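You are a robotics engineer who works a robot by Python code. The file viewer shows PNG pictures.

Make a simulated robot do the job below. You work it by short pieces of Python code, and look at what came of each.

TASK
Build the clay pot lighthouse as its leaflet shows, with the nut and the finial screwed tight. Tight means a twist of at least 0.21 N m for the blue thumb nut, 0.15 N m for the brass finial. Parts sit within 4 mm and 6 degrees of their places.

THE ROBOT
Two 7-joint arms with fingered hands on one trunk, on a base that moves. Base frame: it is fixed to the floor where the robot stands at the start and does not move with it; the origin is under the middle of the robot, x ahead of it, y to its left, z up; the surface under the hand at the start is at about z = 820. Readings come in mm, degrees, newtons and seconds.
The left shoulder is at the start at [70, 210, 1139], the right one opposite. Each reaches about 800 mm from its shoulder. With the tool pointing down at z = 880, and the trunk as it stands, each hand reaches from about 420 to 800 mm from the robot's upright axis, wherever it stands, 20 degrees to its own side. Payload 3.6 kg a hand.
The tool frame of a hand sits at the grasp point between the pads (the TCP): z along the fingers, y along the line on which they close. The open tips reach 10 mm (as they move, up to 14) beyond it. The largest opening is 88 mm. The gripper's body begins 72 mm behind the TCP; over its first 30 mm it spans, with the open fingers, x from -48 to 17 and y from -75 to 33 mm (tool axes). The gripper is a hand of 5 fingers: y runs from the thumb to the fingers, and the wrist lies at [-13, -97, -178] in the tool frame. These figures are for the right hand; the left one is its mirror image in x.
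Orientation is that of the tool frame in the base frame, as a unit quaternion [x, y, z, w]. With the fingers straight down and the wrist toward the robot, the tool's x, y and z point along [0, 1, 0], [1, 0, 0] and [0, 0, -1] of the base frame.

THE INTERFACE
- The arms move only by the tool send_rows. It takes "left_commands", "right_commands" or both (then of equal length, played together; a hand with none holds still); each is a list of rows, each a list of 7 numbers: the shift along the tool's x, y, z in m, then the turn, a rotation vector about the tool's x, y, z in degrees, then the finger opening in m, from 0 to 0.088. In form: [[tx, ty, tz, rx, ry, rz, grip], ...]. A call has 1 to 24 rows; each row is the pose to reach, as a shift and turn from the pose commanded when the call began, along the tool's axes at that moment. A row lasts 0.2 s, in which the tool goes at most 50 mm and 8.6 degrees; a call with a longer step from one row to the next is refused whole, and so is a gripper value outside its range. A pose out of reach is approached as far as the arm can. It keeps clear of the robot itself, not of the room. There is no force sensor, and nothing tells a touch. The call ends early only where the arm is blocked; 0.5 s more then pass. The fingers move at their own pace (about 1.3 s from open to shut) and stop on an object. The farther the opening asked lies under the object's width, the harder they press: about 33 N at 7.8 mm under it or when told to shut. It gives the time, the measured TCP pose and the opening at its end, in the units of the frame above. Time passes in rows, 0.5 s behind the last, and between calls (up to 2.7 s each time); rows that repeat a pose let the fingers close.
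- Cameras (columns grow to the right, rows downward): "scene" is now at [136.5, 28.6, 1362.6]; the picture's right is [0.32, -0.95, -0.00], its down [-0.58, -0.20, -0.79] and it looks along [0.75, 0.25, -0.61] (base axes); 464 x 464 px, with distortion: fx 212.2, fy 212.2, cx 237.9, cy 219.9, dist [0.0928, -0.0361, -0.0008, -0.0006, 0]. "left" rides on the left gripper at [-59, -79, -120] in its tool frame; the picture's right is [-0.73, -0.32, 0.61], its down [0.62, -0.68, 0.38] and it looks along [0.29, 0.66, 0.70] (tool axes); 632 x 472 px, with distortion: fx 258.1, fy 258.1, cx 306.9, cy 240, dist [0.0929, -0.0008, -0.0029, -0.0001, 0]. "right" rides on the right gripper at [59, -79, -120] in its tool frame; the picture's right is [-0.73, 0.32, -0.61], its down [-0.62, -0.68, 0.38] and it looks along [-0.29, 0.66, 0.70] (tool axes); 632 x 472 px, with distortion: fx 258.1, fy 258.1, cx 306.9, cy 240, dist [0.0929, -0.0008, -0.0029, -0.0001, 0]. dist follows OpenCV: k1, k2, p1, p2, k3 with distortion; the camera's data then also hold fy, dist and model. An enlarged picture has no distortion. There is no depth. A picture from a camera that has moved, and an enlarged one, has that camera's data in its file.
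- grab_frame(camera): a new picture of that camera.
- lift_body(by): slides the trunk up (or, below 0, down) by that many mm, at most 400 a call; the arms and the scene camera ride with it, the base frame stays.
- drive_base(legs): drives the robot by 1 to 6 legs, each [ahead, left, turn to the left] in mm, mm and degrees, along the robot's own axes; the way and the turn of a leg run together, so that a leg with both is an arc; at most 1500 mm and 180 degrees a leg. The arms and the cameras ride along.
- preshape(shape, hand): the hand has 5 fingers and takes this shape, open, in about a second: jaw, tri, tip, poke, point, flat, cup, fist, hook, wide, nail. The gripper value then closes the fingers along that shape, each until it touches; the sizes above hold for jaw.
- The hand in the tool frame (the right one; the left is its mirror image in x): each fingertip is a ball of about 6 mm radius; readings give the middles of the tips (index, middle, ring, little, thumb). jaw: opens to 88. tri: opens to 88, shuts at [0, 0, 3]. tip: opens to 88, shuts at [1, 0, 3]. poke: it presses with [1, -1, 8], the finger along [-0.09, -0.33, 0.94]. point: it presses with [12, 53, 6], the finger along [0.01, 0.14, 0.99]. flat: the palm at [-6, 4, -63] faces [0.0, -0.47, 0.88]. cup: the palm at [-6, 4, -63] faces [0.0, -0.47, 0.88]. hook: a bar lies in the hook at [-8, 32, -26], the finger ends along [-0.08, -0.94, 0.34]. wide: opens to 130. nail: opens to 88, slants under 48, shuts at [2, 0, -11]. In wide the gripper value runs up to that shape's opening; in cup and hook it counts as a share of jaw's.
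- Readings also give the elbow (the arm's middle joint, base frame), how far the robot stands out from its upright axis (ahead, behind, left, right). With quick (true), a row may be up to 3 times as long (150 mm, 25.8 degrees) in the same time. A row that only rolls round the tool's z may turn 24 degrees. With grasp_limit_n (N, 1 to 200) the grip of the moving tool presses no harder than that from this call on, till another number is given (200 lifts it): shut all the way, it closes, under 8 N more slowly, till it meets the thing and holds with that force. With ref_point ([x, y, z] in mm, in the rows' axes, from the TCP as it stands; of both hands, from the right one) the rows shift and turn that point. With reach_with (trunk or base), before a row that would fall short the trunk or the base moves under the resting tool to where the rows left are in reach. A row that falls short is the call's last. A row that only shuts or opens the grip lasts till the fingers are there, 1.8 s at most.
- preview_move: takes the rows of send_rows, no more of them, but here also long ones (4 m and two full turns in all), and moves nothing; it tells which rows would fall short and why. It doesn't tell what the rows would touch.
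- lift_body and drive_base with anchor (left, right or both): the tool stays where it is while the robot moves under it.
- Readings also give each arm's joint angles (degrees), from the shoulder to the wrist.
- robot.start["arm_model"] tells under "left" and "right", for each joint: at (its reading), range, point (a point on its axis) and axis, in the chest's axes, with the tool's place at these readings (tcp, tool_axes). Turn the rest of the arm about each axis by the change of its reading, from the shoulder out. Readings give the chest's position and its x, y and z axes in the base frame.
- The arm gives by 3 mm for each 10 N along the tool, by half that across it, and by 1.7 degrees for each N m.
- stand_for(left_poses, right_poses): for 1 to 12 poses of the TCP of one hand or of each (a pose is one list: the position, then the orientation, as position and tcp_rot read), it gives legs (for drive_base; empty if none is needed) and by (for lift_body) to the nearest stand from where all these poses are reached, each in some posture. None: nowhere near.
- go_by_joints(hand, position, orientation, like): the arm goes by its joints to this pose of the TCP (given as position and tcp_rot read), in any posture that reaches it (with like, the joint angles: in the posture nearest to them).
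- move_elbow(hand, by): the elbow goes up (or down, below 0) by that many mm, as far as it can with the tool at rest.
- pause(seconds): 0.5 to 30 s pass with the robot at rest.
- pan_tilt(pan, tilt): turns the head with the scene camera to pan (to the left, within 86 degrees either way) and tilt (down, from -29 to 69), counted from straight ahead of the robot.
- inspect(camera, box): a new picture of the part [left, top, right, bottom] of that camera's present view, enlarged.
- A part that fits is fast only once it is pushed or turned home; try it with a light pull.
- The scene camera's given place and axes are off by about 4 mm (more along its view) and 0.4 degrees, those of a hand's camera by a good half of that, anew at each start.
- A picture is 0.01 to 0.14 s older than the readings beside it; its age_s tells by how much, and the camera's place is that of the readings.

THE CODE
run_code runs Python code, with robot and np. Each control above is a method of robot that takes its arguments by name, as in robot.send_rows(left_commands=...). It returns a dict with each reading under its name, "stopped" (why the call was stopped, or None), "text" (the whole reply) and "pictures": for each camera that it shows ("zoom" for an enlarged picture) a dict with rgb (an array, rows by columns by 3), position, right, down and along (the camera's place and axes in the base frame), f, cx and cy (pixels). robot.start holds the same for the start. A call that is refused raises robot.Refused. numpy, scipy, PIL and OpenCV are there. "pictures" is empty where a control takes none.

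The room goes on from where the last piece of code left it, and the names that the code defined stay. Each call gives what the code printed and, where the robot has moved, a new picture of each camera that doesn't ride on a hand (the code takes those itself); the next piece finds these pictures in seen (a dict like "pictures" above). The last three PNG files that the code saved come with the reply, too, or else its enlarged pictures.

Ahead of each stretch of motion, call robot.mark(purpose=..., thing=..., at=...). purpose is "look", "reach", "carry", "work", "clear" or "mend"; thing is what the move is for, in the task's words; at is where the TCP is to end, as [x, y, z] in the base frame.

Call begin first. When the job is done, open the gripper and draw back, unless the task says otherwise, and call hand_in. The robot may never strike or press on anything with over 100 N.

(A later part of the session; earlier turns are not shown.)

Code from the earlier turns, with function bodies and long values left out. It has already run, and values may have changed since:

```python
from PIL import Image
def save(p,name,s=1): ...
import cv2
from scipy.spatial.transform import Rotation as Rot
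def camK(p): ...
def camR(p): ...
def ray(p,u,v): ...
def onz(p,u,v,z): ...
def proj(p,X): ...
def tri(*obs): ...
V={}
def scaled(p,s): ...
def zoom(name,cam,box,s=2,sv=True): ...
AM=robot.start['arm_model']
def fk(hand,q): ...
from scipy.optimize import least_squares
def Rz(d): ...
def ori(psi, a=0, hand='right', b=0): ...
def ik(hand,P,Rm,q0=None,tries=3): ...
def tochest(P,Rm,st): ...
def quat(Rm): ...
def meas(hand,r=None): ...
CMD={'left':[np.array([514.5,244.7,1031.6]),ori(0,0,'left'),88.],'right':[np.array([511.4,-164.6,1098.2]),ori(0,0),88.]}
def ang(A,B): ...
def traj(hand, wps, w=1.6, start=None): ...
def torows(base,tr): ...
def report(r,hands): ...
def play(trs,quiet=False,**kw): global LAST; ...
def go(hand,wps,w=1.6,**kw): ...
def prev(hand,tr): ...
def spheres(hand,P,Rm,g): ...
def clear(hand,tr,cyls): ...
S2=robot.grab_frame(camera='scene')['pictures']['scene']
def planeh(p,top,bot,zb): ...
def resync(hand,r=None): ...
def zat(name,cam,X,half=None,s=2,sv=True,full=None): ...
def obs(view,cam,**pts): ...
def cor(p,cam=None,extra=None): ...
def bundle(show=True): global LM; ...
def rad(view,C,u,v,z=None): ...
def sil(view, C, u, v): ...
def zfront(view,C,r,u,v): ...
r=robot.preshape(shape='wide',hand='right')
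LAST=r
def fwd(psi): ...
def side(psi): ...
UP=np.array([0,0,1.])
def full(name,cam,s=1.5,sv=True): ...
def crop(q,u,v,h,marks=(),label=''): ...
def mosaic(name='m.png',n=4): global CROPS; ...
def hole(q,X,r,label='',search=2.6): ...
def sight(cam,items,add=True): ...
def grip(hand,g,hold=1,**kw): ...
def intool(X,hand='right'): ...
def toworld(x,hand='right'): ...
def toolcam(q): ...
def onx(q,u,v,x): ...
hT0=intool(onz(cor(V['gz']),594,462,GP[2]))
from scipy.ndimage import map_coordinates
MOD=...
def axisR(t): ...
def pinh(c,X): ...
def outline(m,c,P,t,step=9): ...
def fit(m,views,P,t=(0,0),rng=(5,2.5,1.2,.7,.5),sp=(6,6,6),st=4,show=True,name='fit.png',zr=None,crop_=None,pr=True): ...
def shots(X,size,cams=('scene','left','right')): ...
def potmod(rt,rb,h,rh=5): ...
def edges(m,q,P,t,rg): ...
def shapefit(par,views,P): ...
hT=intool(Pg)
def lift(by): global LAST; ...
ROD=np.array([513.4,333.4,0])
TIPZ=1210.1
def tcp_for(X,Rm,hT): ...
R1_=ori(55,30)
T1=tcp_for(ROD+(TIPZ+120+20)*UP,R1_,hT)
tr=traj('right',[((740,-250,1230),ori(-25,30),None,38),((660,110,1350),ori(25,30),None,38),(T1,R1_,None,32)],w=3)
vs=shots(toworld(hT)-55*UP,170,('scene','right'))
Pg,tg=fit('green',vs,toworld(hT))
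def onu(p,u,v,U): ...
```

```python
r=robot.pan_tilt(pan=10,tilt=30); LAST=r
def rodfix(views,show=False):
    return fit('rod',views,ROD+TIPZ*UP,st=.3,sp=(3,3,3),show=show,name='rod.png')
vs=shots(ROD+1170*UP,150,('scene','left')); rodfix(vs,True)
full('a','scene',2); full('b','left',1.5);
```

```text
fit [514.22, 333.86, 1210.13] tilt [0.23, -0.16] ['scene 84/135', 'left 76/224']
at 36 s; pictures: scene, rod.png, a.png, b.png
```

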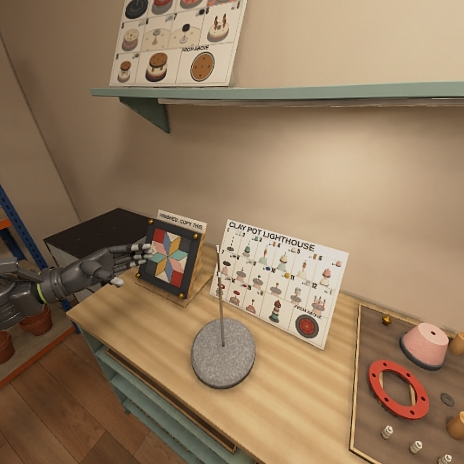

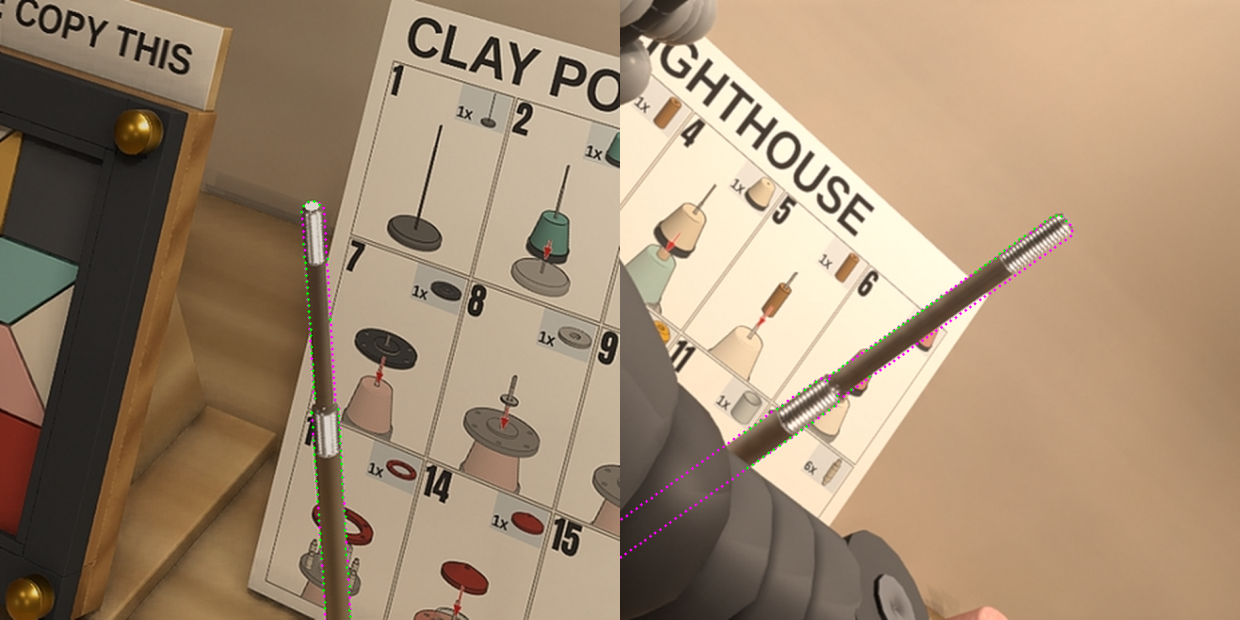

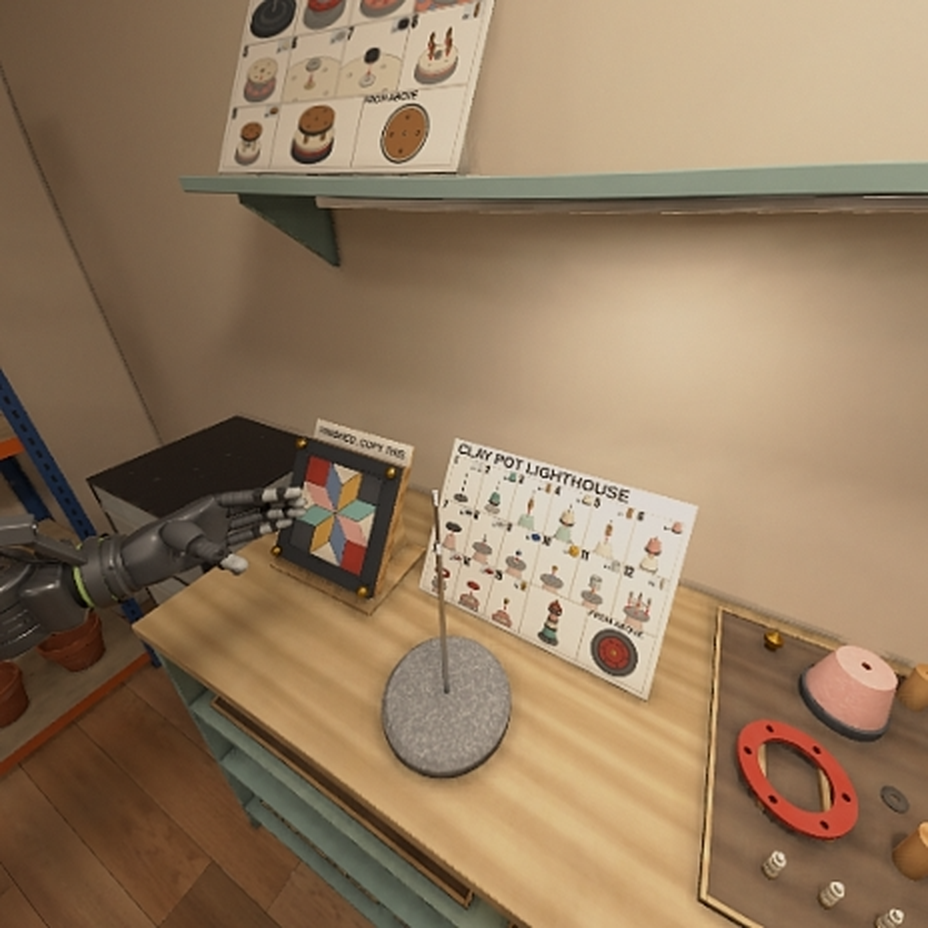

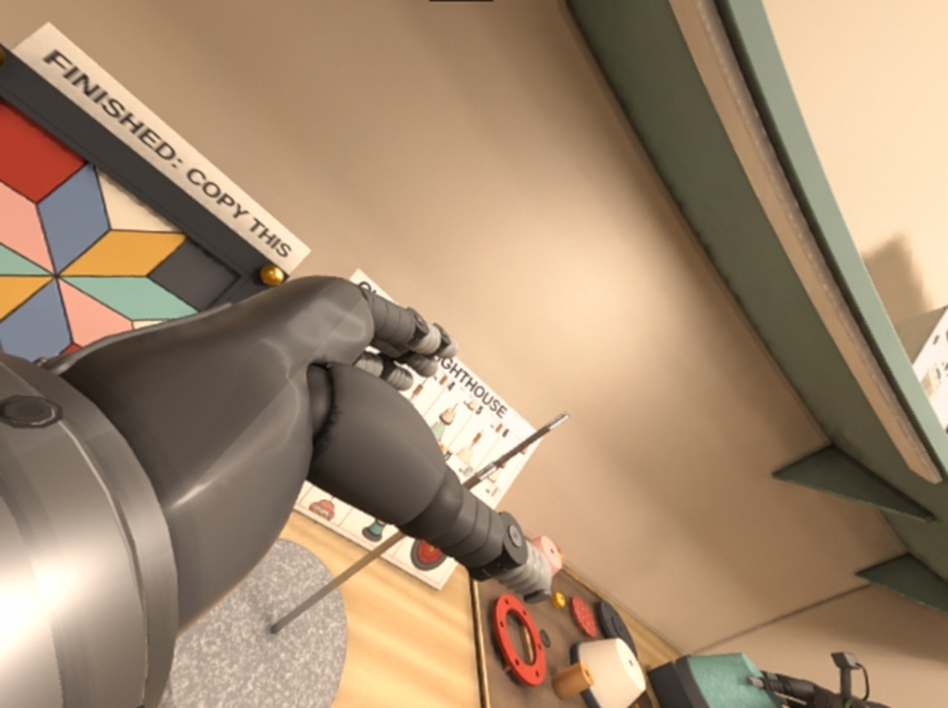

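```python
print('shelf z',[onu(V['a'],u,v,740)[2].round() for u,v in[(400,195),(800,195)]])
for z in(1490,1510):
    X=onz(V['b'],790,200,z); print(z,X,(Rz(-11)@X)[:2])
def profile(q,P,z,half=7,dz=4):
    c=cor(q); A=np.array([P[0],P[1],z]); d=A-c['position']; n=np.cross(UP,d); n/=np.linalg.norm(n); s=np.arange(-half,half,.05)
    im=cv2.GaussianBlur(cv2.cvtColor(q['rgb'].astype(np.float32)/255,cv2.COLOR_RGB2Lab),(0,0),1.2); acc=0
    for k in np.linspace(-dz,dz,17):
        uv=pinh(c,A+k*UP+s[:,None]*n); acc=acc+np.stack([map_coordinates(im[...,i],[uv[:,1],uv[:,0]],order=1,mode='nearest') for i in range(3)],-1)/17
    return s,acc,n
def width(q,P,z,r,tol=1.8,dz=4):
    s,a,n=profile(q,P,z,r+tol+1,dz); g=np.r_[0,np.linalg.norm(a[2:]-a[:-2],axis=1),0]
    l=s[np.argmax(g*(abs(s+r)<tol))]; h=s[np.argmax(g*(abs(s-r)<tol))]; return (l+h)/2,(h-l)/2,n
for q in vs+[V['rodL'],V['rodS']]:
    print(q['cam'],[np.round(width(q,ROD,z,r)[:2],2).tolist() for z,r in[(1200,3),(1185,3),(1170,3),(1150,3),(1128,4),(1112,4)]])
```

```text
shelf z [np.float64(1483.0), np.float64(1482.0)]
1490 [ 732.2  265.2 1490. ] [769.4 120.6]
1510 [ 774.7  245.9 1510. ] [807.4  93.5]
scene [[-0.25, 2.1], [-0.05, 2.7], [-0.2, 2.65], [-0.08, 2.67], [-0.3, 2.75], [-0.15, 3.9]]
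left [[0.52, 1.92], [1.2, 2.7], [1.2, 2.7], [1.17, 2.67], [1.15, 3.8], [1.2, 3.9]]
left [[0.1, 2.65], [0.12, 2.72], [0.12, 2.72], [0.15, 2.7], [0.05, 3.6], [0.15, 3.9]]
scene [[0.12, 2.47], [-0.15, 2.7], [-0.2, 2.75], [-0.23, 2.72], [0.27, 3.32], [-0.28, 3.92]]
at 36 s; pictures: none, as the robot has not moved
```

```python
def pin(q,zs,ref=None,pr=True):
    ref=ref or q; o=[width(ref,ROD,z,2.7 if z>1140 else 3.9,2.3) for z in zs]; good=[a for (a,b,n),z in zip(o,zs) if abs(b-(2.7 if z>1140 else 3.9))<.25]
    if not good: print('pin failed',q['cam'],[np.round(a[:2],2).tolist() for a in o]); return q
    off=float(np.median(good)); q=dict(q); q['position']=np.array(q['position'])-off*o[0][2]
    if pr: print('pin',q['cam'],round(off,2),'n',len(good),'spread',round(float(np.ptp(good)),2))
    return q
def fit(m,views,P,t=(0,0),rng=(5,2.5,1.2,.7,.5),sp=(6,6,6),st=4,show=True,name='fit.png',zr=None,pr=True,sv=None):
    m=MOD[m] if isinstance(m,str) else m; P0=np.array(P,float); t0=np.array(t,float); nt=len(t0); C=[cor(q) for q in views]; nv=len(C); x=np.r_[P0,t0,np.zeros(3*nv)]
    sv=np.array(sv if sv is not None else [[.5+.001*np.linalg.norm(c['position']-P0)]*3 for c in C],float).reshape(nv,3)
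    I=[cv2.GaussianBlur(cv2.cvtColor(q['rgb'].astype(np.float32)/255,cv2.COLOR_RGB2Lab),(0,0),1.6)*[1,1.5,1.5] for q in views]
    Pv=lambda y,i:y[:3]+y[3+nt+3*i:6+nt+3*i]
    for rg in rng:
        D=[]; t=x[3:3+nt]
        for i,(c,im) in enumerate(zip(C,I)):
            L,N=outline(m,c,Pv(x,i),t); uv=pinh(c,L@axisR(t).T+Pv(x,i)); sc=c['f']/((x[:3]-c['position'])@c['along']); n=max(int(rg*sc),3); H,Wd=im.shape[:2]
            ok=(uv[:,0]>4)&(uv[:,1]>4)&(uv[:,0]<Wd-5)&(uv[:,1]<H-5)
            if zr: ok&=(L[:,2]>=zr[0])&(L[:,2]<=zr[1])
            L,N,uv=L[ok],N[ok],uv[ok]; s=np.arange(-n-2,n+3); T=np.c_[-N[:,1],N[:,0]]
            pr_=sum(np.stack([map_coordinates(im[...,k],[(uv[:,1,None]+s*N[:,1,None]+o*T[:,1,None]),(uv[:,0,None]+s*N[:,0,None]+o*T[:,0,None])],order=1,mode='nearest') for k in range(3)],-1) for o in(-3,0,3))/3
            g=np.linalg.norm(pr_[:,2:]-pr_[:,:-2],axis=2); s=s[1:-1]; j=np.argmax((g*np.exp(-.5*(s/(n*1.1))**2))[:,1:-1],1)+1; ii=np.arange(len(j))
            a,b,d=g[ii,j-1],g[ii,j],g[ii,j+1]; good=(b>=a)&(b>=d)&(b>1.2); off=s[j]+np.clip(.5*(a-d)/(a-2*b+d-1e-9),-.5,.5)
            D.append((c,L[good],N[good],(uv+off[:,None]*N)[good],sc,len(L)))
        def res(y):
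            e_=np.concatenate([((pinh(c,L@axisR(y[3:3+nt]).T+Pv(y,i))-e)*N).sum(1)/sc/max(.15,rg*.2) for i,(c,L,N,e,sc,_) in enumerate(D)])
            return np.r_[np.sign(e_)*np.sqrt(np.log1p(e_**2))*.4,(y[:3]-P0)/np.array(sp),(y[3:3+nt]-t0)/np.array(st),y[3+nt:]/sv.ravel()]
        x=least_squares(res,x,max_nfev=25).x
    ims=[];info=[];t=x[3:3+nt]
    for i,((c,L,N,e,sc,n_),q) in enumerate(zip(D,views)):
        rr=((pinh(c,L@axisR(t).T+Pv(x,i))-e)*N).sum(1)/sc; info.append('%s %d/%d %s'%(q['cam'],(abs(rr)<.3).sum(),n_,Pv(x,i)-x[:3]))
        if show:
            im=q['rgb'].copy(); Lo,_=outline(m,c,Pv(x,i),t); uv=pinh(c,Lo@axisR(t).T+Pv(x,i))
            for u in uv: cv2.circle(im,(int(round(u[0])),int(round(u[1]))),2,(255,0,255),-1)
            for u,k in zip(e,rr):
                if abs(k)<.3: cv2.circle(im,(int(round(u[0])),int(round(u[1]))),2,(0,255,0),-1)
            if im.shape[1]>im.shape[0]: o=(im.shape[1]-im.shape[0])//2; im=im[:,o:o+im.shape[0]]
            ims.append(cv2.resize(im,(560,560),interpolation=cv2.INTER_AREA))
    if show: Image.fromarray(np.hstack(ims)).save(name)
    if pr: print('fit',np.round(x[:3],2).tolist(),'tilt',np.round(t,2).tolist(),info)
    return x[:3],t
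T2=tcp_for(ROD+(TIPZ+15)*UP,R1_,hT)
tr=traj('right',[((730,-250,1230),ori(-25,30),None,38),((650,110,1350),ori(25,30),None,38),(T1,R1_,None,30)],w=3)
play({'right':tr})
vs=shots(ROD+1270*UP,280); vs[0]=pin(vs[0],[1150,1165,1180]); vs[1]=pin(vs[1],[1150,1165,1180])
Pg,tg=fit('green',vs,toworld(hT)); print(intool(Pg))
```

```text
right t 44.0 pos [ 575.   234.1 1346.7] err [  65.  -106.8    3.6] rot err [0.12, 0.17, -14.09] open 82.7 q [-55.7, 146.5, 88.8, 96.2, 103.5, -60.7, 67.6] elb [571.4, -189.8, 1410.9]
stopped: None | chest [138.6, -23.7, 1257.0] base [138.2, -23.9, 29.8]
pin scene 0.07 n 3 spread 0.18
pin left 0.97 n 3 spread 0.15
fit [576.57, 222.45, 1350.19] tilt [3.72, 2.33] ['scene 38/98 [-0.8  1.3  0.2]', 'left 69/129 [-0.9 -0.4  1.2]', 'right 122/187 [ 0.9 -0.5 -0.7]']
[-6.7 -6.4 -8. ]
at 44 s; pictures: scene, fit.png
```

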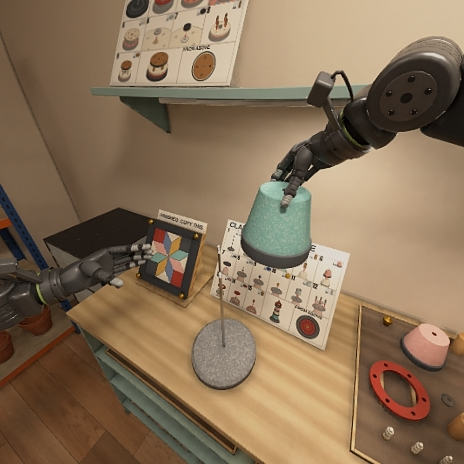

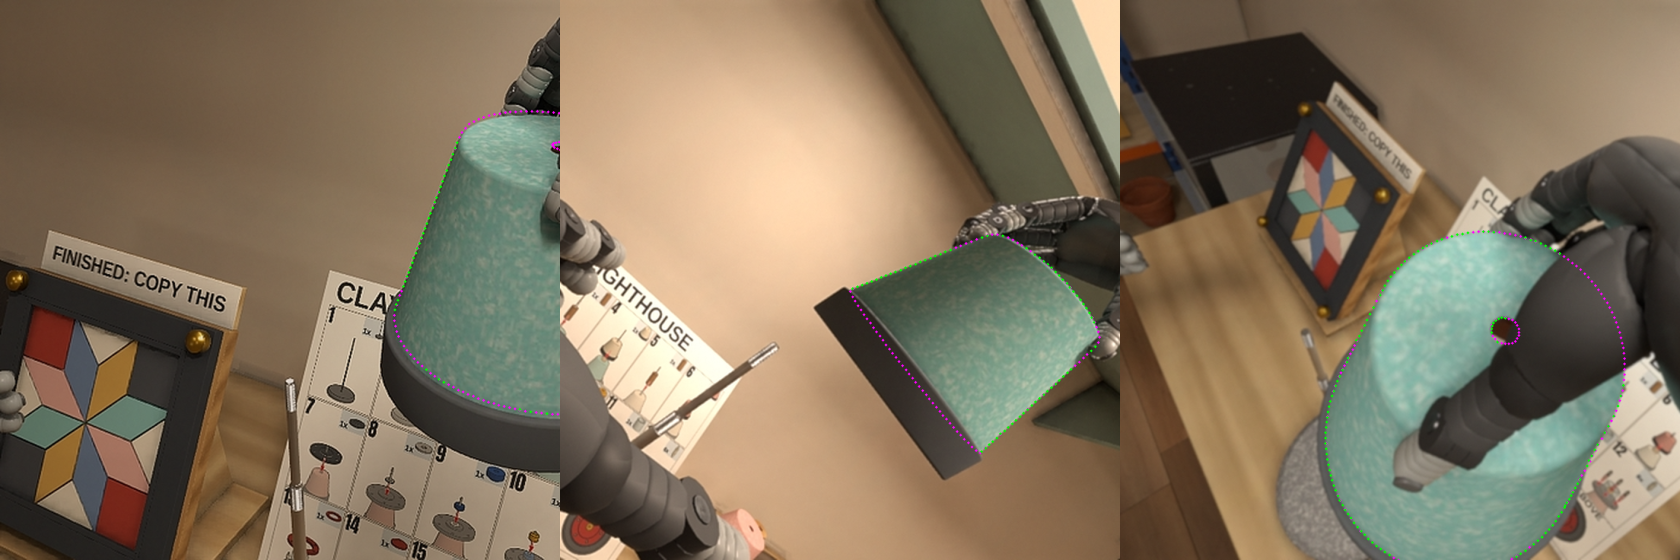

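```python
print(LAST['text'])
vs=shots(Pg-45*UP,170); Pg,tg=fit('green',vs,Pg,tg); print(intool(Pg))
zat('a','scene',Pg,39); zat('b','left',Pg,55);
```

```text
time_s: 44.0
left_position: [378.3, 429.4, 1202.5]
left_tcp_rot: [0.338, 0.619, -0.34, 0.622]
left_opening: 87.6
left_shape: jaw
left_fingertips: [[-4.7, 49.0, 2.7], [9.4, 49.8, 2.8], [23.2, 49.7, 0.5], [36.4, 48.9, -15.9], [0.5, -49.6, 0.7]]
left_joint angles: [138.4, 106.9, -142.2, 118.9, 164.3, -32.2, 2.9]
left_elbow: [-79.5, 435.4, 1190.3]
right_position: [575.0, 234.1, 1346.7]
right_tcp_rot: [0.401, 0.878, 0.108, -0.237]
right_opening: 82.7
right_shape: wide
right_fingertips: [[4.9, 38.4, 4.5], [-10.0, 43.4, 3.9], [-23.4, 43.0, 0.4], [-35.6, 36.7, -11.4], [0.2, -52.0, 1.0]]
right_joint angles: [-55.7, 146.5, 88.8, 96.2, 103.5, -60.7, 67.6]
right_elbow: [571.4, -189.8, 1410.9]
right hand out of reach, approached as far as the arm can: row 1 (row 1: joint 2 at its end (1 is at the shoulder); short by 22.0 mm and 2.0 degrees)
right joints allow a turn about the tool's z of: [0.0, -70.0]
trunk travel left (down, up): [-793.0, 147.0]
robot x, y, heading: [138.2, -23.9, 29.8]
stands out: [575.0, 267.0, 578.0, 417.0]
chest position: [138.6, -23.7, 1257.0]
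chest axes: [[0.8693, 0.4942, -0.002], [-0.4942, 0.8693, -0.0011], [0.0012, 0.0019, 1.0]]
head pan, tilt: [10.0, 30.1]
fit [576.2, 222.59, 1349.69] tilt [3.68, 2.29] ['scene 258/288 [-1.9  0.9 -0.7]', 'left 148/241 [-0.4  0.5  1.5]', 'right 191/283 [ 1.2 -0.7 -0.3]']
[-6.7 -6.6 -7.4]
at 44 s; pictures: fit.png, a.png, b.png
```

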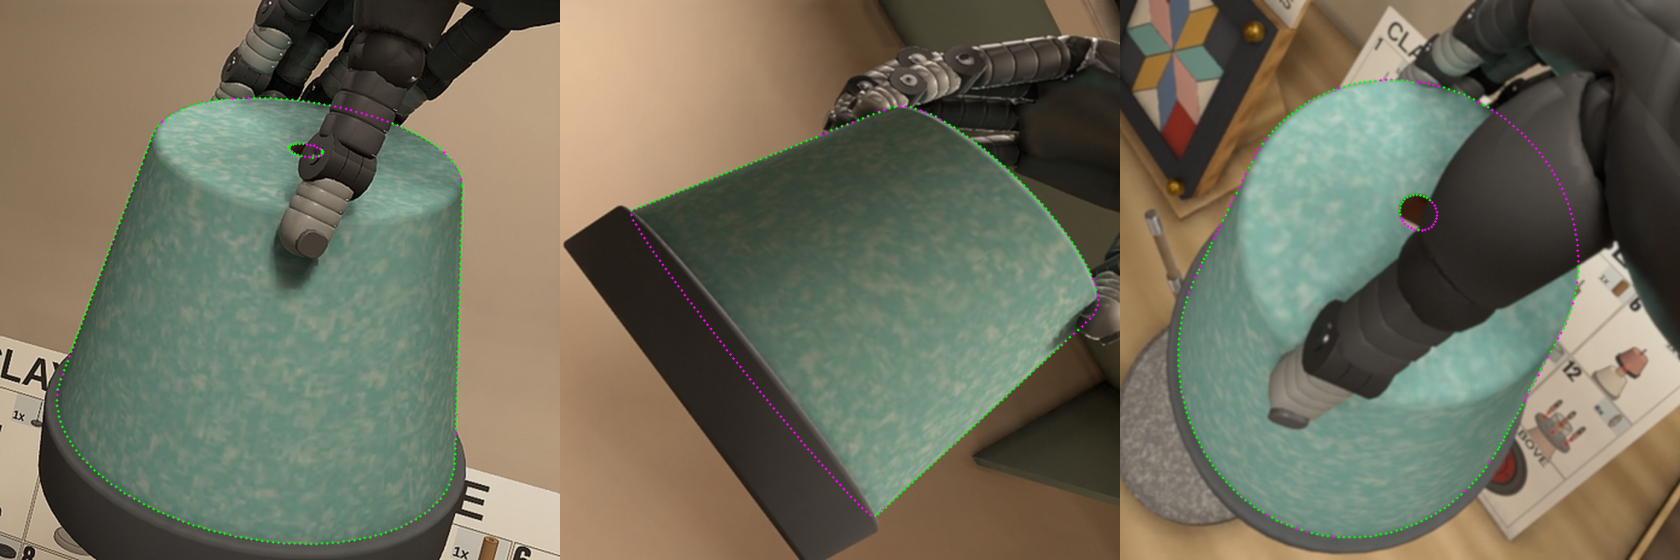

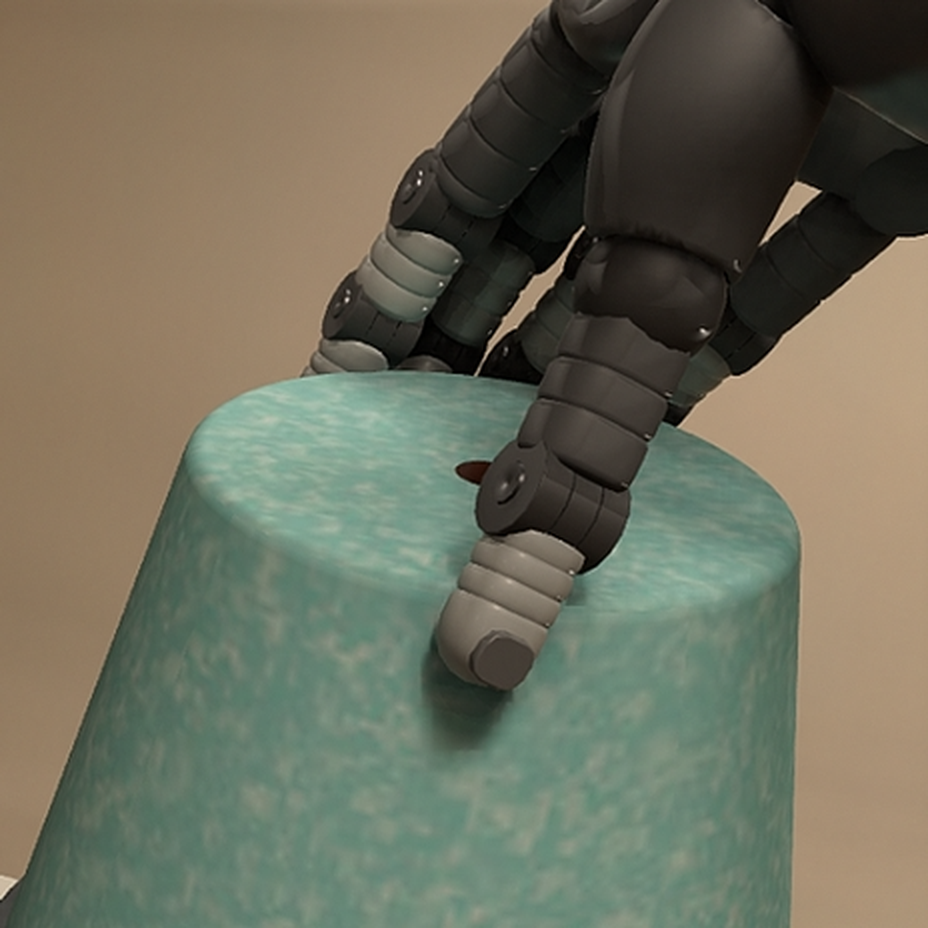

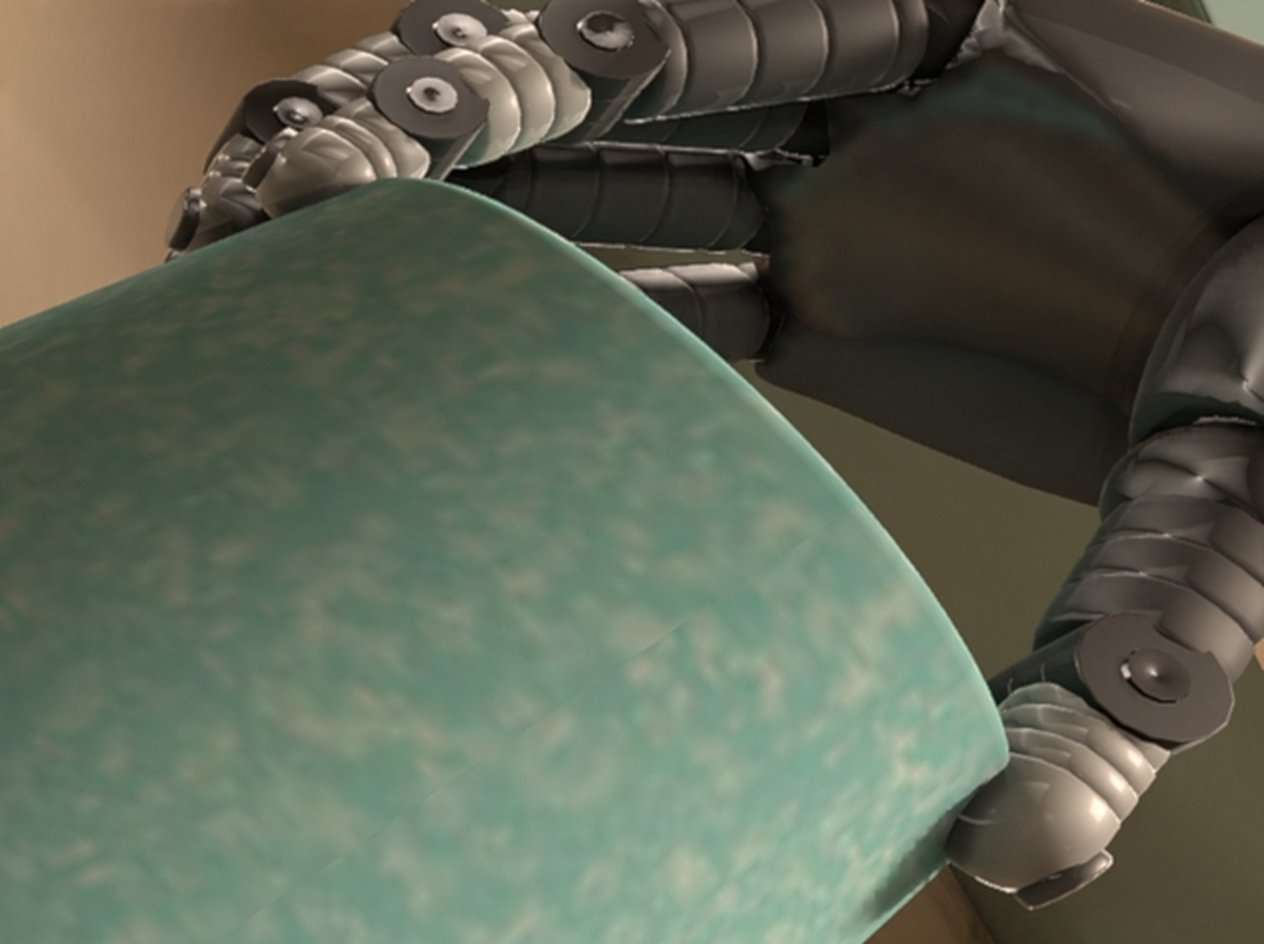

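```python
def play(trs,quiet=False,**kw):
    global LAST
    n=max(len(t) for t in trs.values()); trs={h:t+[t[-1]]*(n-len(t)) for h,t in trs.items()}
    k=int(np.ceil(n/24)); cuts=[0]+[min(n,24*(i+1)) for i in range(k)]
    for a,b in zip(cuts[:-1],cuts[1:]):
        r=robot.send_rows(**{h+'_commands':torows(CMD[h],t[a:b]) for h,t in trs.items()},**kw); LAST=r
        for h,t in trs.items(): CMD[h]=list(t[b-1])
        if r['stopped'] or any((h+' hand out of reach') in r['text'] for h in trs) or 'blocked' in r['text'] or 'cut short' in r['text']:
            print(r['text']); report(r,trs); raise RuntimeError('stopped: '+str(r['stopped']))
    if not quiet: report(r,trs)
    return r
def ikm(hand,P,Rm,q0,wm=.02):
    m=AM[hand]; lo,hi=np.array(m['range']).T; mid=(lo+hi)/2; hw=(hi-lo)/2
    def f(x):
        p,R,_,_=fk(hand,x); return np.r_[p-P,Rot.from_matrix(R@Rm.T).as_rotvec()*200,wm*np.maximum(0,20-np.minimum(x-lo,hi-x)),(x-q0)*.002]
    s=least_squares(f,np.clip(q0,lo+.1,hi-.1),bounds=(lo,hi),max_nfev=60,x_scale=10); return s.x,np.linalg.norm(s.fun[:6])
for hd in (50,55,60):
  for ps in (41,55):
    q=np.array(LAST['right_joint angles'],float); print('heading',hd,'psi',ps)
    for z,zc in[(1345,1257),(1215,1257),(1100,1257),(960,1257),(960,1137)]:
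        q,e=ikm('right',*tochest((513,338,z),ori(ps,30),(138.2,-23.9,hd,zc)),q); print('  ',z,zc,q.round(),round(e,1))
```

```text
heading 50 psi 41
   1345 1257 [-47. 141.  78. 103.  96. -63.  87.] 0.0
   1215 1257 [-51. 139.  64. 117.  77. -49. 104.] 0.0
   1100 1257 [-58. 144.  50. 120.  50. -40. 127.] 0.0
   960 1257 [-66. 147.  35. 118.  16. -31. 155.] 43.4
   960 1137 [-59. 145.  47. 120.  44. -39. 133.] 0.0
heading 50 psi 55
   1345 1257 [-48. 139.  78.  98. 107. -58.  66.] 0.0
   1215 1257 [-51. 137.  61. 112.  91. -38.  79.] 0.0
   1100 1257 [-57. 142.  47. 116.  60. -26. 105.] 0.0
   960 1257 [-66. 147.  33. 114.   7. -20. 153.] 36.9
   960 1137 [-58. 144.  44. 116.  52. -23. 113.] 0.0
heading 55 psi 41
   1345 1257 [-41. 135.  73. 107.  97. -64.  89.] 0.0
   1215 1257 [-48. 132.  61. 121.  75. -52. 106.] 0.0
   1100 1257 [-54. 137.  45. 125.  48. -42. 129.] 0.0
   960 1257 [-66. 147.  30. 119.  12. -36. 162.] 18.6
   960 1137 [-55. 139.  42. 125.  42. -40. 135.] 0.0
heading 55 psi 55
   1345 1257 [-47. 133.  78. 103. 104. -61.  69.] 0.0
   1215 1257 [-48. 130.  58. 117.  88. -41.  81.] 0.0
   1100 1257 [-53. 135.  43. 120.  57. -27. 108.] 0.0
   960 1257 [-66. 147.  28. 114.  -1. -24. 164.] 10.4
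   960 1137 [-54. 137.  39. 120.  48. -25. 117.] 0.0
heading 60 psi 41
   1345 1257 [-32. 130.  64. 110.  98. -63.  90.] 0.0
   1215 1257 [-43. 125.  56. 125.  75. -54. 106.] 0.0
   1100 1257 [-49. 131.  40. 129.  46. -43. 130.] 0.0
   960 1257 [-66. 145.  26. 121.   7. -43. 169.] 0.0
   960 1137 [-51. 133.  37. 129.  40. -42. 136.] 0.0
heading 60 psi 55
   1345 1257 [-40. 126.  72. 106. 105. -62.  70.] 0.0
   1215 1257 [-46. 122.  59. 121.  86. -46.  82.] 0.0
   1100 1257 [-48. 128.  37. 125.  54. -29. 109.] 0.0
   960 1257 [-66. 141.  26. 117.  -2. -28. 162.] 0.0
   960 1137 [-49. 131.  33. 124.  45. -26. 119.] 0.0
at 44 s; pictures: none, as the robot has not moved
```

```python
print(robot.preview_move(right_commands=[[0,0,0,0,0,0,0.07]])['text']); print([toworld(t) for t in LAST['right_fingertips']])
robot.mark(purpose='carry',thing='green pot',at=[513,338,957])
r=robot.drive_base(legs=[[-6,39,23]],anchor='right'); LAST=r; print(r['text'])
resync('right'); resync('left')
vs=shots(Pg-45*UP,170); Pg,tg=fit('green',vs,toworld([-6.7,-6.6,-7.4]),tg); print(intool(Pg))
```

```text
every row is in reach
right fingertips at the last pose, as now bent (base frame): [[600.0, 263.0, 1346.0], [613.0, 257.0, 1338.0], [620.0, 247.0, 1334.0], [627.0, 230.0, 1338.0], [535.0, 199.0, 1346.0]]
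[array([ 599.8,  264.2, 1345.3]), array([ 612.2,  257.5, 1338.3]), array([ 620.6,  247.1, 1334.6]), array([ 626.6,  230.5, 1338.6]), array([ 535.3,  200.6, 1346. ])]
time_s: 47.8
left_position: [152.0, 511.3, 1201.6]
left_tcp_rot: [0.207, 0.675, -0.208, 0.677]
left_opening: 87.6
left_shape: jaw
left_fingertips: [[-4.7, 49.0, 2.7], [9.4, 49.8, 2.8], [23.2, 49.7, 0.5], [36.4, 48.9, -15.9], [0.5, -49.6, 0.7]]
left_joint angles: [138.5, 106.7, -142.3, 118.7, 164.4, -32.1, 2.9]
left_elbow: [-273.7, 338.4, 1189.0]
right_position: [573.8, 234.0, 1347.0]
right_tcp_rot: [0.398, 0.88, 0.107, -0.237]
right_opening: 82.5
right_shape: wide
right_fingertips: [[4.9, 38.4, 4.5], [-10.0, 43.4, 3.9], [-23.8, 43.2, 1.2], [-35.6, 36.7, -11.4], [0.2, -52.0, 1.0]]
right_joint angles: [-44.7, 110.9, 83.8, 112.4, 100.3, -74.4, 69.5]
right_elbow: [598.2, -159.4, 1351.3]
trunk travel left (down, up): [-793.0, 147.0]
robot x, y, heading: [108.6, -1.3, 53.1]
stands out: [527.0, 267.0, 577.0, 553.0]
chest position: [109.1, 0.8, 1257.2]
chest axes: [[0.6045, 0.7966, -0.002], [-0.7966, 0.6045, -0.0004], [0.0009, 0.0019, 1.0]]
head pan, tilt: [10.0, 30.1]
fit [574.31, 224.19, 1347.87] tilt [3.88, 2.79] ['scene 132/144 [-1.1  0.3  0.8]', 'left 141/232 [0.5 0.4 0.3]', 'right 187/281 [ 0.4 -0.3 -0.5]']
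[-6.2 -6.1 -4.6]
at 48 s; pictures: scene, fit.png
```

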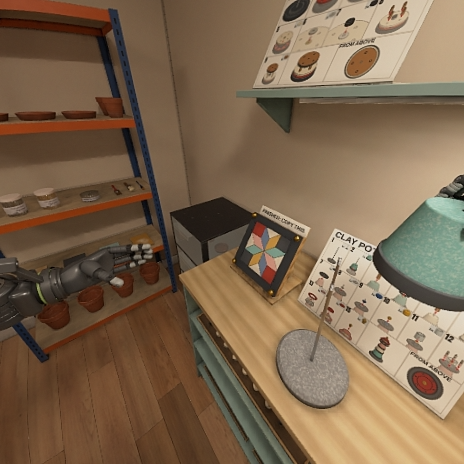

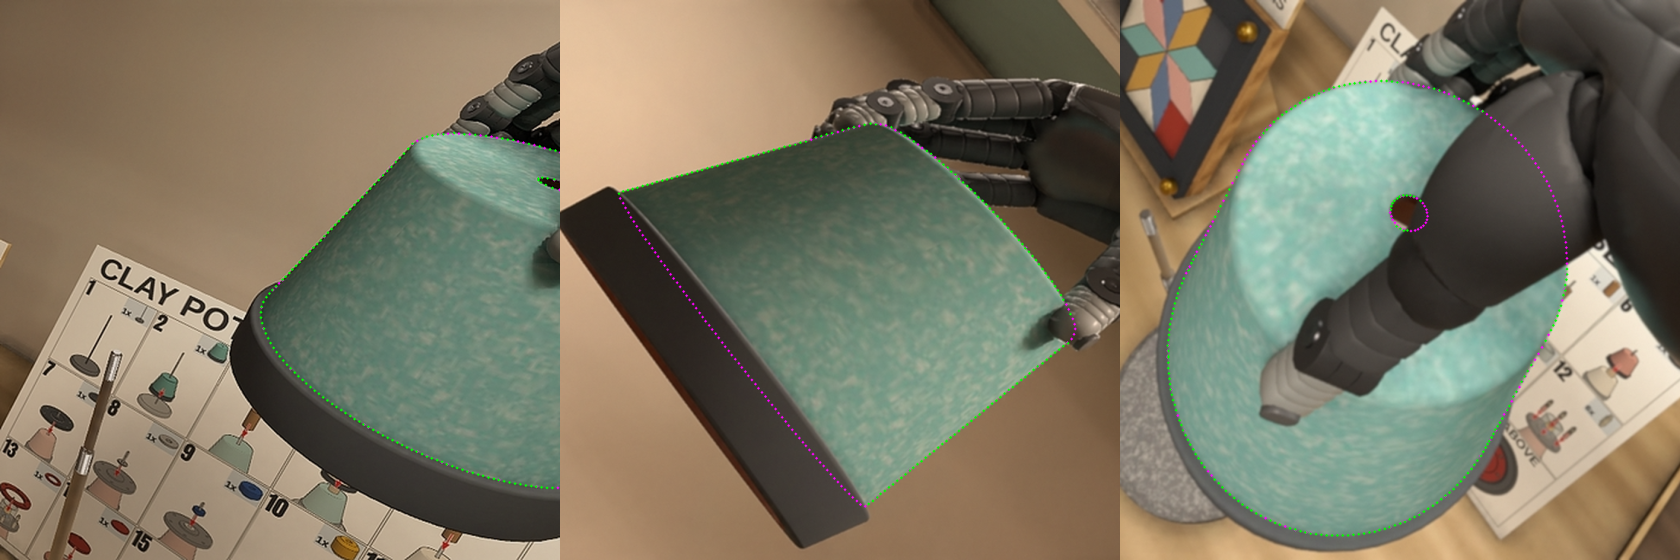

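```python
hT=np.array([-6.5,-6.4,-6.0]); CMD['right'][2]=70
R1_=ori(47,28.5)
T1=tcp_for(ROD+1354*UP,R1_,hT); T2=tcp_for(ROD+(TIPZ+16)*UP,R1_,hT)
tr=traj('right',[(CMD['right'][0]*.6+T1*.4+[0,0,4],None,None,20),(T1,R1_,None,20),(T2,None,None,18)],w=3); prev('right',tr)
print('rim bottom when 45 mm off the rod:',[round(p[2]-125) for p,R,g in tr if np.linalg.norm(p[:2]-T1[:2])>25])
play({'right':tr})
vs=shots(ROD+1160*UP,260); vs[0]=pin(vs[0],[1010,1030,1050]); vs[1]=pin(vs[1],[1040,1060,1080])
Pg,tg=fit('green',vs,toworld(hT),(2,2),sv=[[.25]*3,[.25]*3,[1.5]*3]); print(intool(Pg),Pg[:2]-ROD[:2])
```

```text
17 rows; every row is in reach
right fingertips at the last pose, as now bent (base frame): [[534.0, 377.0, 1223.0], [547.0, 372.0, 1216.0], [556.0, 362.0, 1212.0], [564.0, 346.0, 1217.0], [476.0, 307.0, 1223.0]]
rim bottom when 45 mm off the rod: [1222, 1224, 1225, 1227, 1227, 1227]
right t 52.3 pos [ 511.5  345.2 1223.2] err [ 0.   1.3 -0.7] rot err [0.27, -0.09, -0.19] open 82.3 q [-49.0, 128.0, 63.6, 117.8, 83.9, -49.1, 87.3] elb [596.8, -74.9, 1383.2]
stopped: None | chest [109.3, 1.1, 1257.0] base [108.6, -1.3, 53.1]
pin scene 0.79 n 2 spread 2.57
pin left 0.65 n 3 spread 0.05
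fit [513.16, 333.38, 1224.89] tilt [3.27, 2.33] ['scene 140/187 [-0.1 -0.3  0.1]', 'left 140/165 [ 0.1  0.3 -0.2]', 'right 117/199 [ 0.8 -0.   1.1]']
[-7.3 -7.5 -6. ] [-0.2 -0. ]
at 52 s; pictures: scene, fit.png
```

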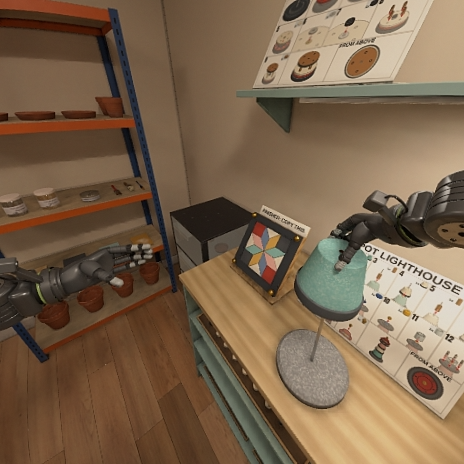

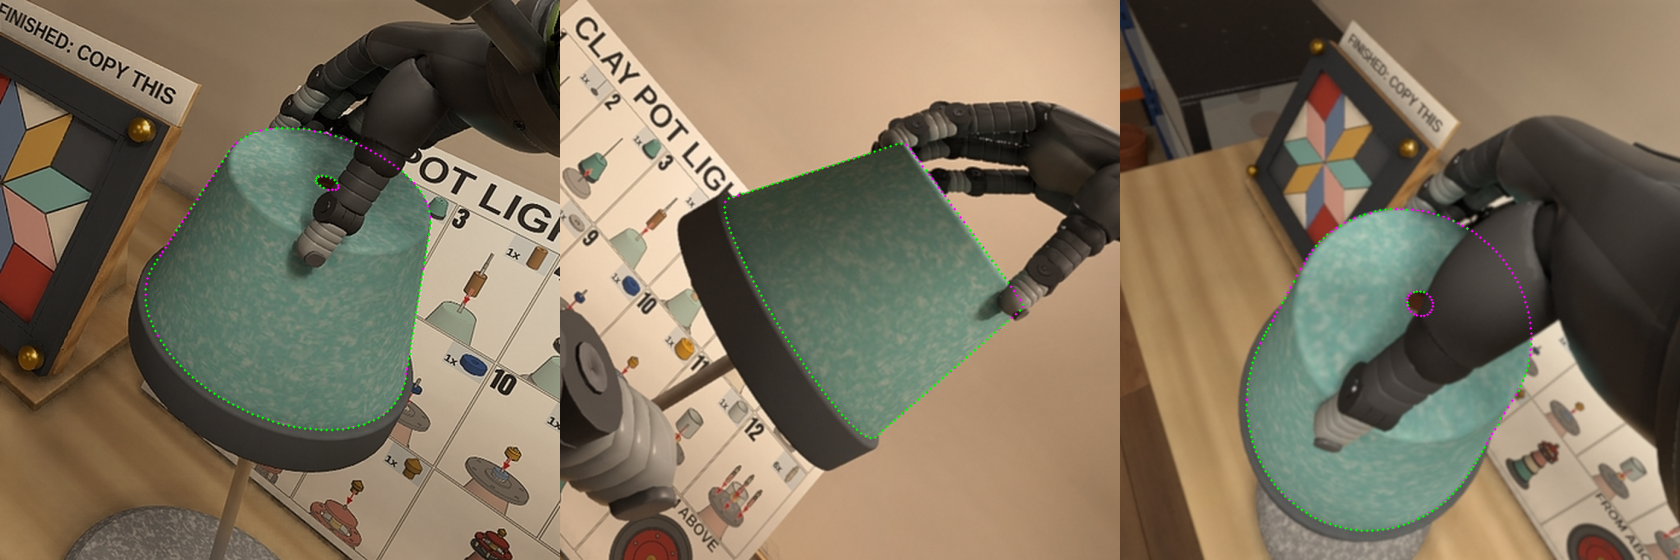

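```python
q=shots(ROD+940*UP,170,('scene',))[0]
print([(z,np.round(width(q,ROD,z,3.9,2.3)[:2],2).tolist()) for z in range(860,1010,15)]); save(q,'a.png')
print(width(q,ROD,900,3.9)[2])
```

```text
[(860, [-0.33, 4.42]), (875, [-0.78, 3.92]), (890, [-0.75, 3.95]), (905, [-0.73, 3.92]), (920, [-0.68, 3.92]), (935, [-0.68, 3.92]), (950, [-0.68, 3.92]), (965, [-0.55, 3.85]), (980, [-0.6, 3.95]), (995, [-0.43, 3.72])]
[-0.5  0.9  0. ]
at 52 s; pictures: a.png
```

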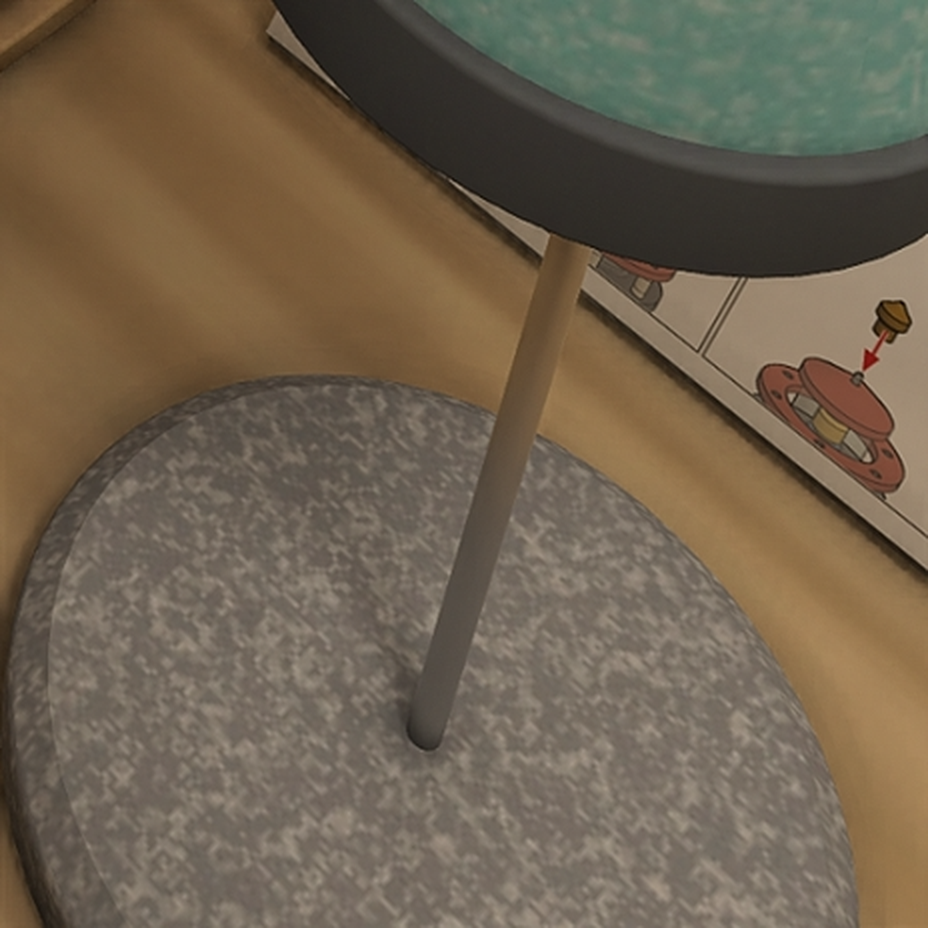

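```python
vs[0]=shots(ROD+1160*UP,260,('scene',))[0]; vs[0]['position']=vs[0]['position']+0.35*width(q,ROD,900,3.9)[2]
Pg,tg=fit('green',vs,Pg,tg,sv=[[.25]*3,[.25]*3,[1.5]*3],show=False); d=np.r_[ROD[:2]-Pg[:2],0]; print(d)
P=CMD['right'][0]+d
go('right',[(P-6*UP,None,None,6),(P-40*UP,None,None,7)])
vs=shots(ROD+1185*UP,150); Pg,tg=fit('green',vs,Pg+d-40*UP,tg); print(intool(Pg),LAST['right_fingertips'])
```

```text
fit [512.34, 333.96, 1225.14] tilt [3.29, 2.29] ['scene 148/187 [-0.1  0.   0.2]', 'left 125/165 [ 0.1  0.  -0.2]', 'right 118/200 [ 1.5 -0.7  0.9]']
[ 1.1 -0.6  0. ]
right t 54.6 pos [ 512.   343.9 1184.2] err [-0.6  0.5  0.3] rot err [0.27, -0.09, -0.19] open 82.2 q [-49.9, 128.5, 57.2, 120.4, 76.2, -43.7, 93.2] elb [602.1, -72.5, 1383.7]
stopped: None | chest [108.1, 2.7, 1256.2] base [108.6, -1.3, 53.1]
fit [513.6, 333.11, 1185.71] tilt [3.48, 2.48] ['scene 145/207 [-1.  -0.3  0.4]', 'left 187/239 [ 0.3  0.7 -0.4]', 'right 140/236 [ 0.3 -0.2 -0. ]']
[-6.8 -6.8 -5.4] [[4.9, 38.3, 4.3], [-9.5, 42.8, 3.7], [-23.8, 43.2, 1.2], [-35.6, 36.7, -11.4], [0.2, -52.0, 1.0]]
at 55 s; pictures: scene, fit.png
```

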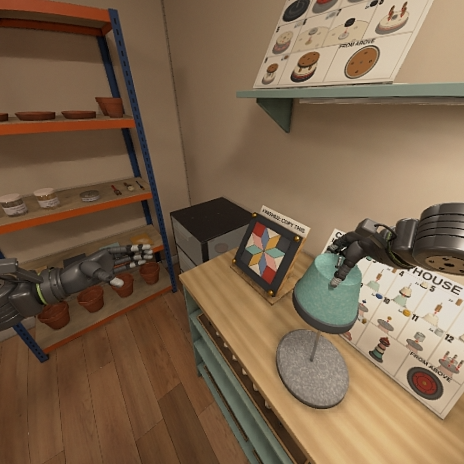

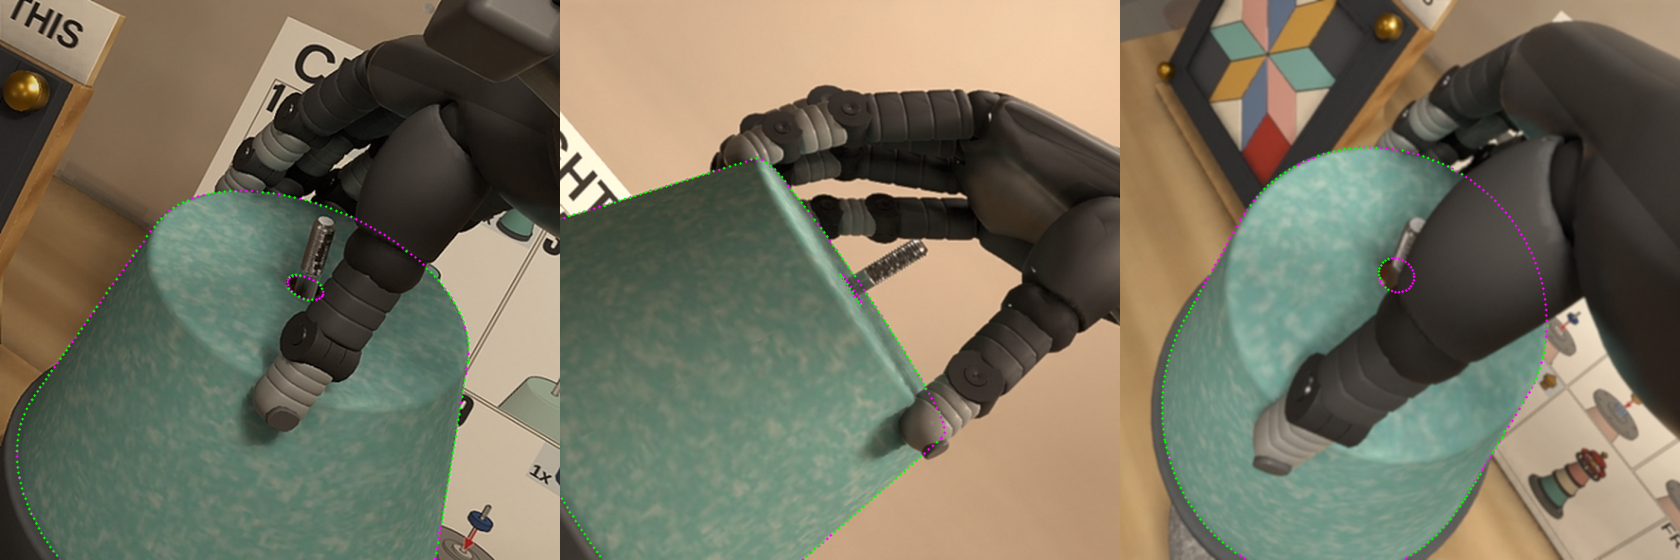

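```python
P=CMD['right'][0]
go('right',[(P-42*UP,None,None,14),(P-60*UP,None,None,7),(P-110*UP,None,None,16)])
vs=shots(ROD+1110*UP,210); Pg,tg=fit('green',vs,Pg-110*UP,tg); print(intool(Pg),LAST['right_fingertips'])
zat('a','right',ROD+1130*UP,150);
```

```text
right t 57.1 pos [ 512.3  343.7 1075.1] err [-0.3  0.3  1.2] rot err [0.25, 0.16, -0.14] open 82.0 q [-58.5, 132.5, 45.5, 121.9, 47.5, -34.5, 115.7] elb [611.0, -43.0, 1355.2]
stopped: None | chest [108.4, 2.9, 1255.7] base [108.6, -1.3, 53.1]
fit [513.58, 332.88, 1076.25] tilt [3.72, 2.74] ['scene 111/156 [-0.2  0.2  0.1]', 'left 89/191 [ 0.5  1.1 -1. ]', 'right 32/166 [-0.1 -0.5  0.3]']
[-6.7 -7.  -5. ] [[4.9, 38.3, 4.3], [-9.5, 42.8, 3.7], [-23.6, 42.5, 1.8], [-35.6, 36.7, -11.4], [0.2, -52.0, 1.0]]
at 57 s; pictures: scene, fit.png, a.png
```

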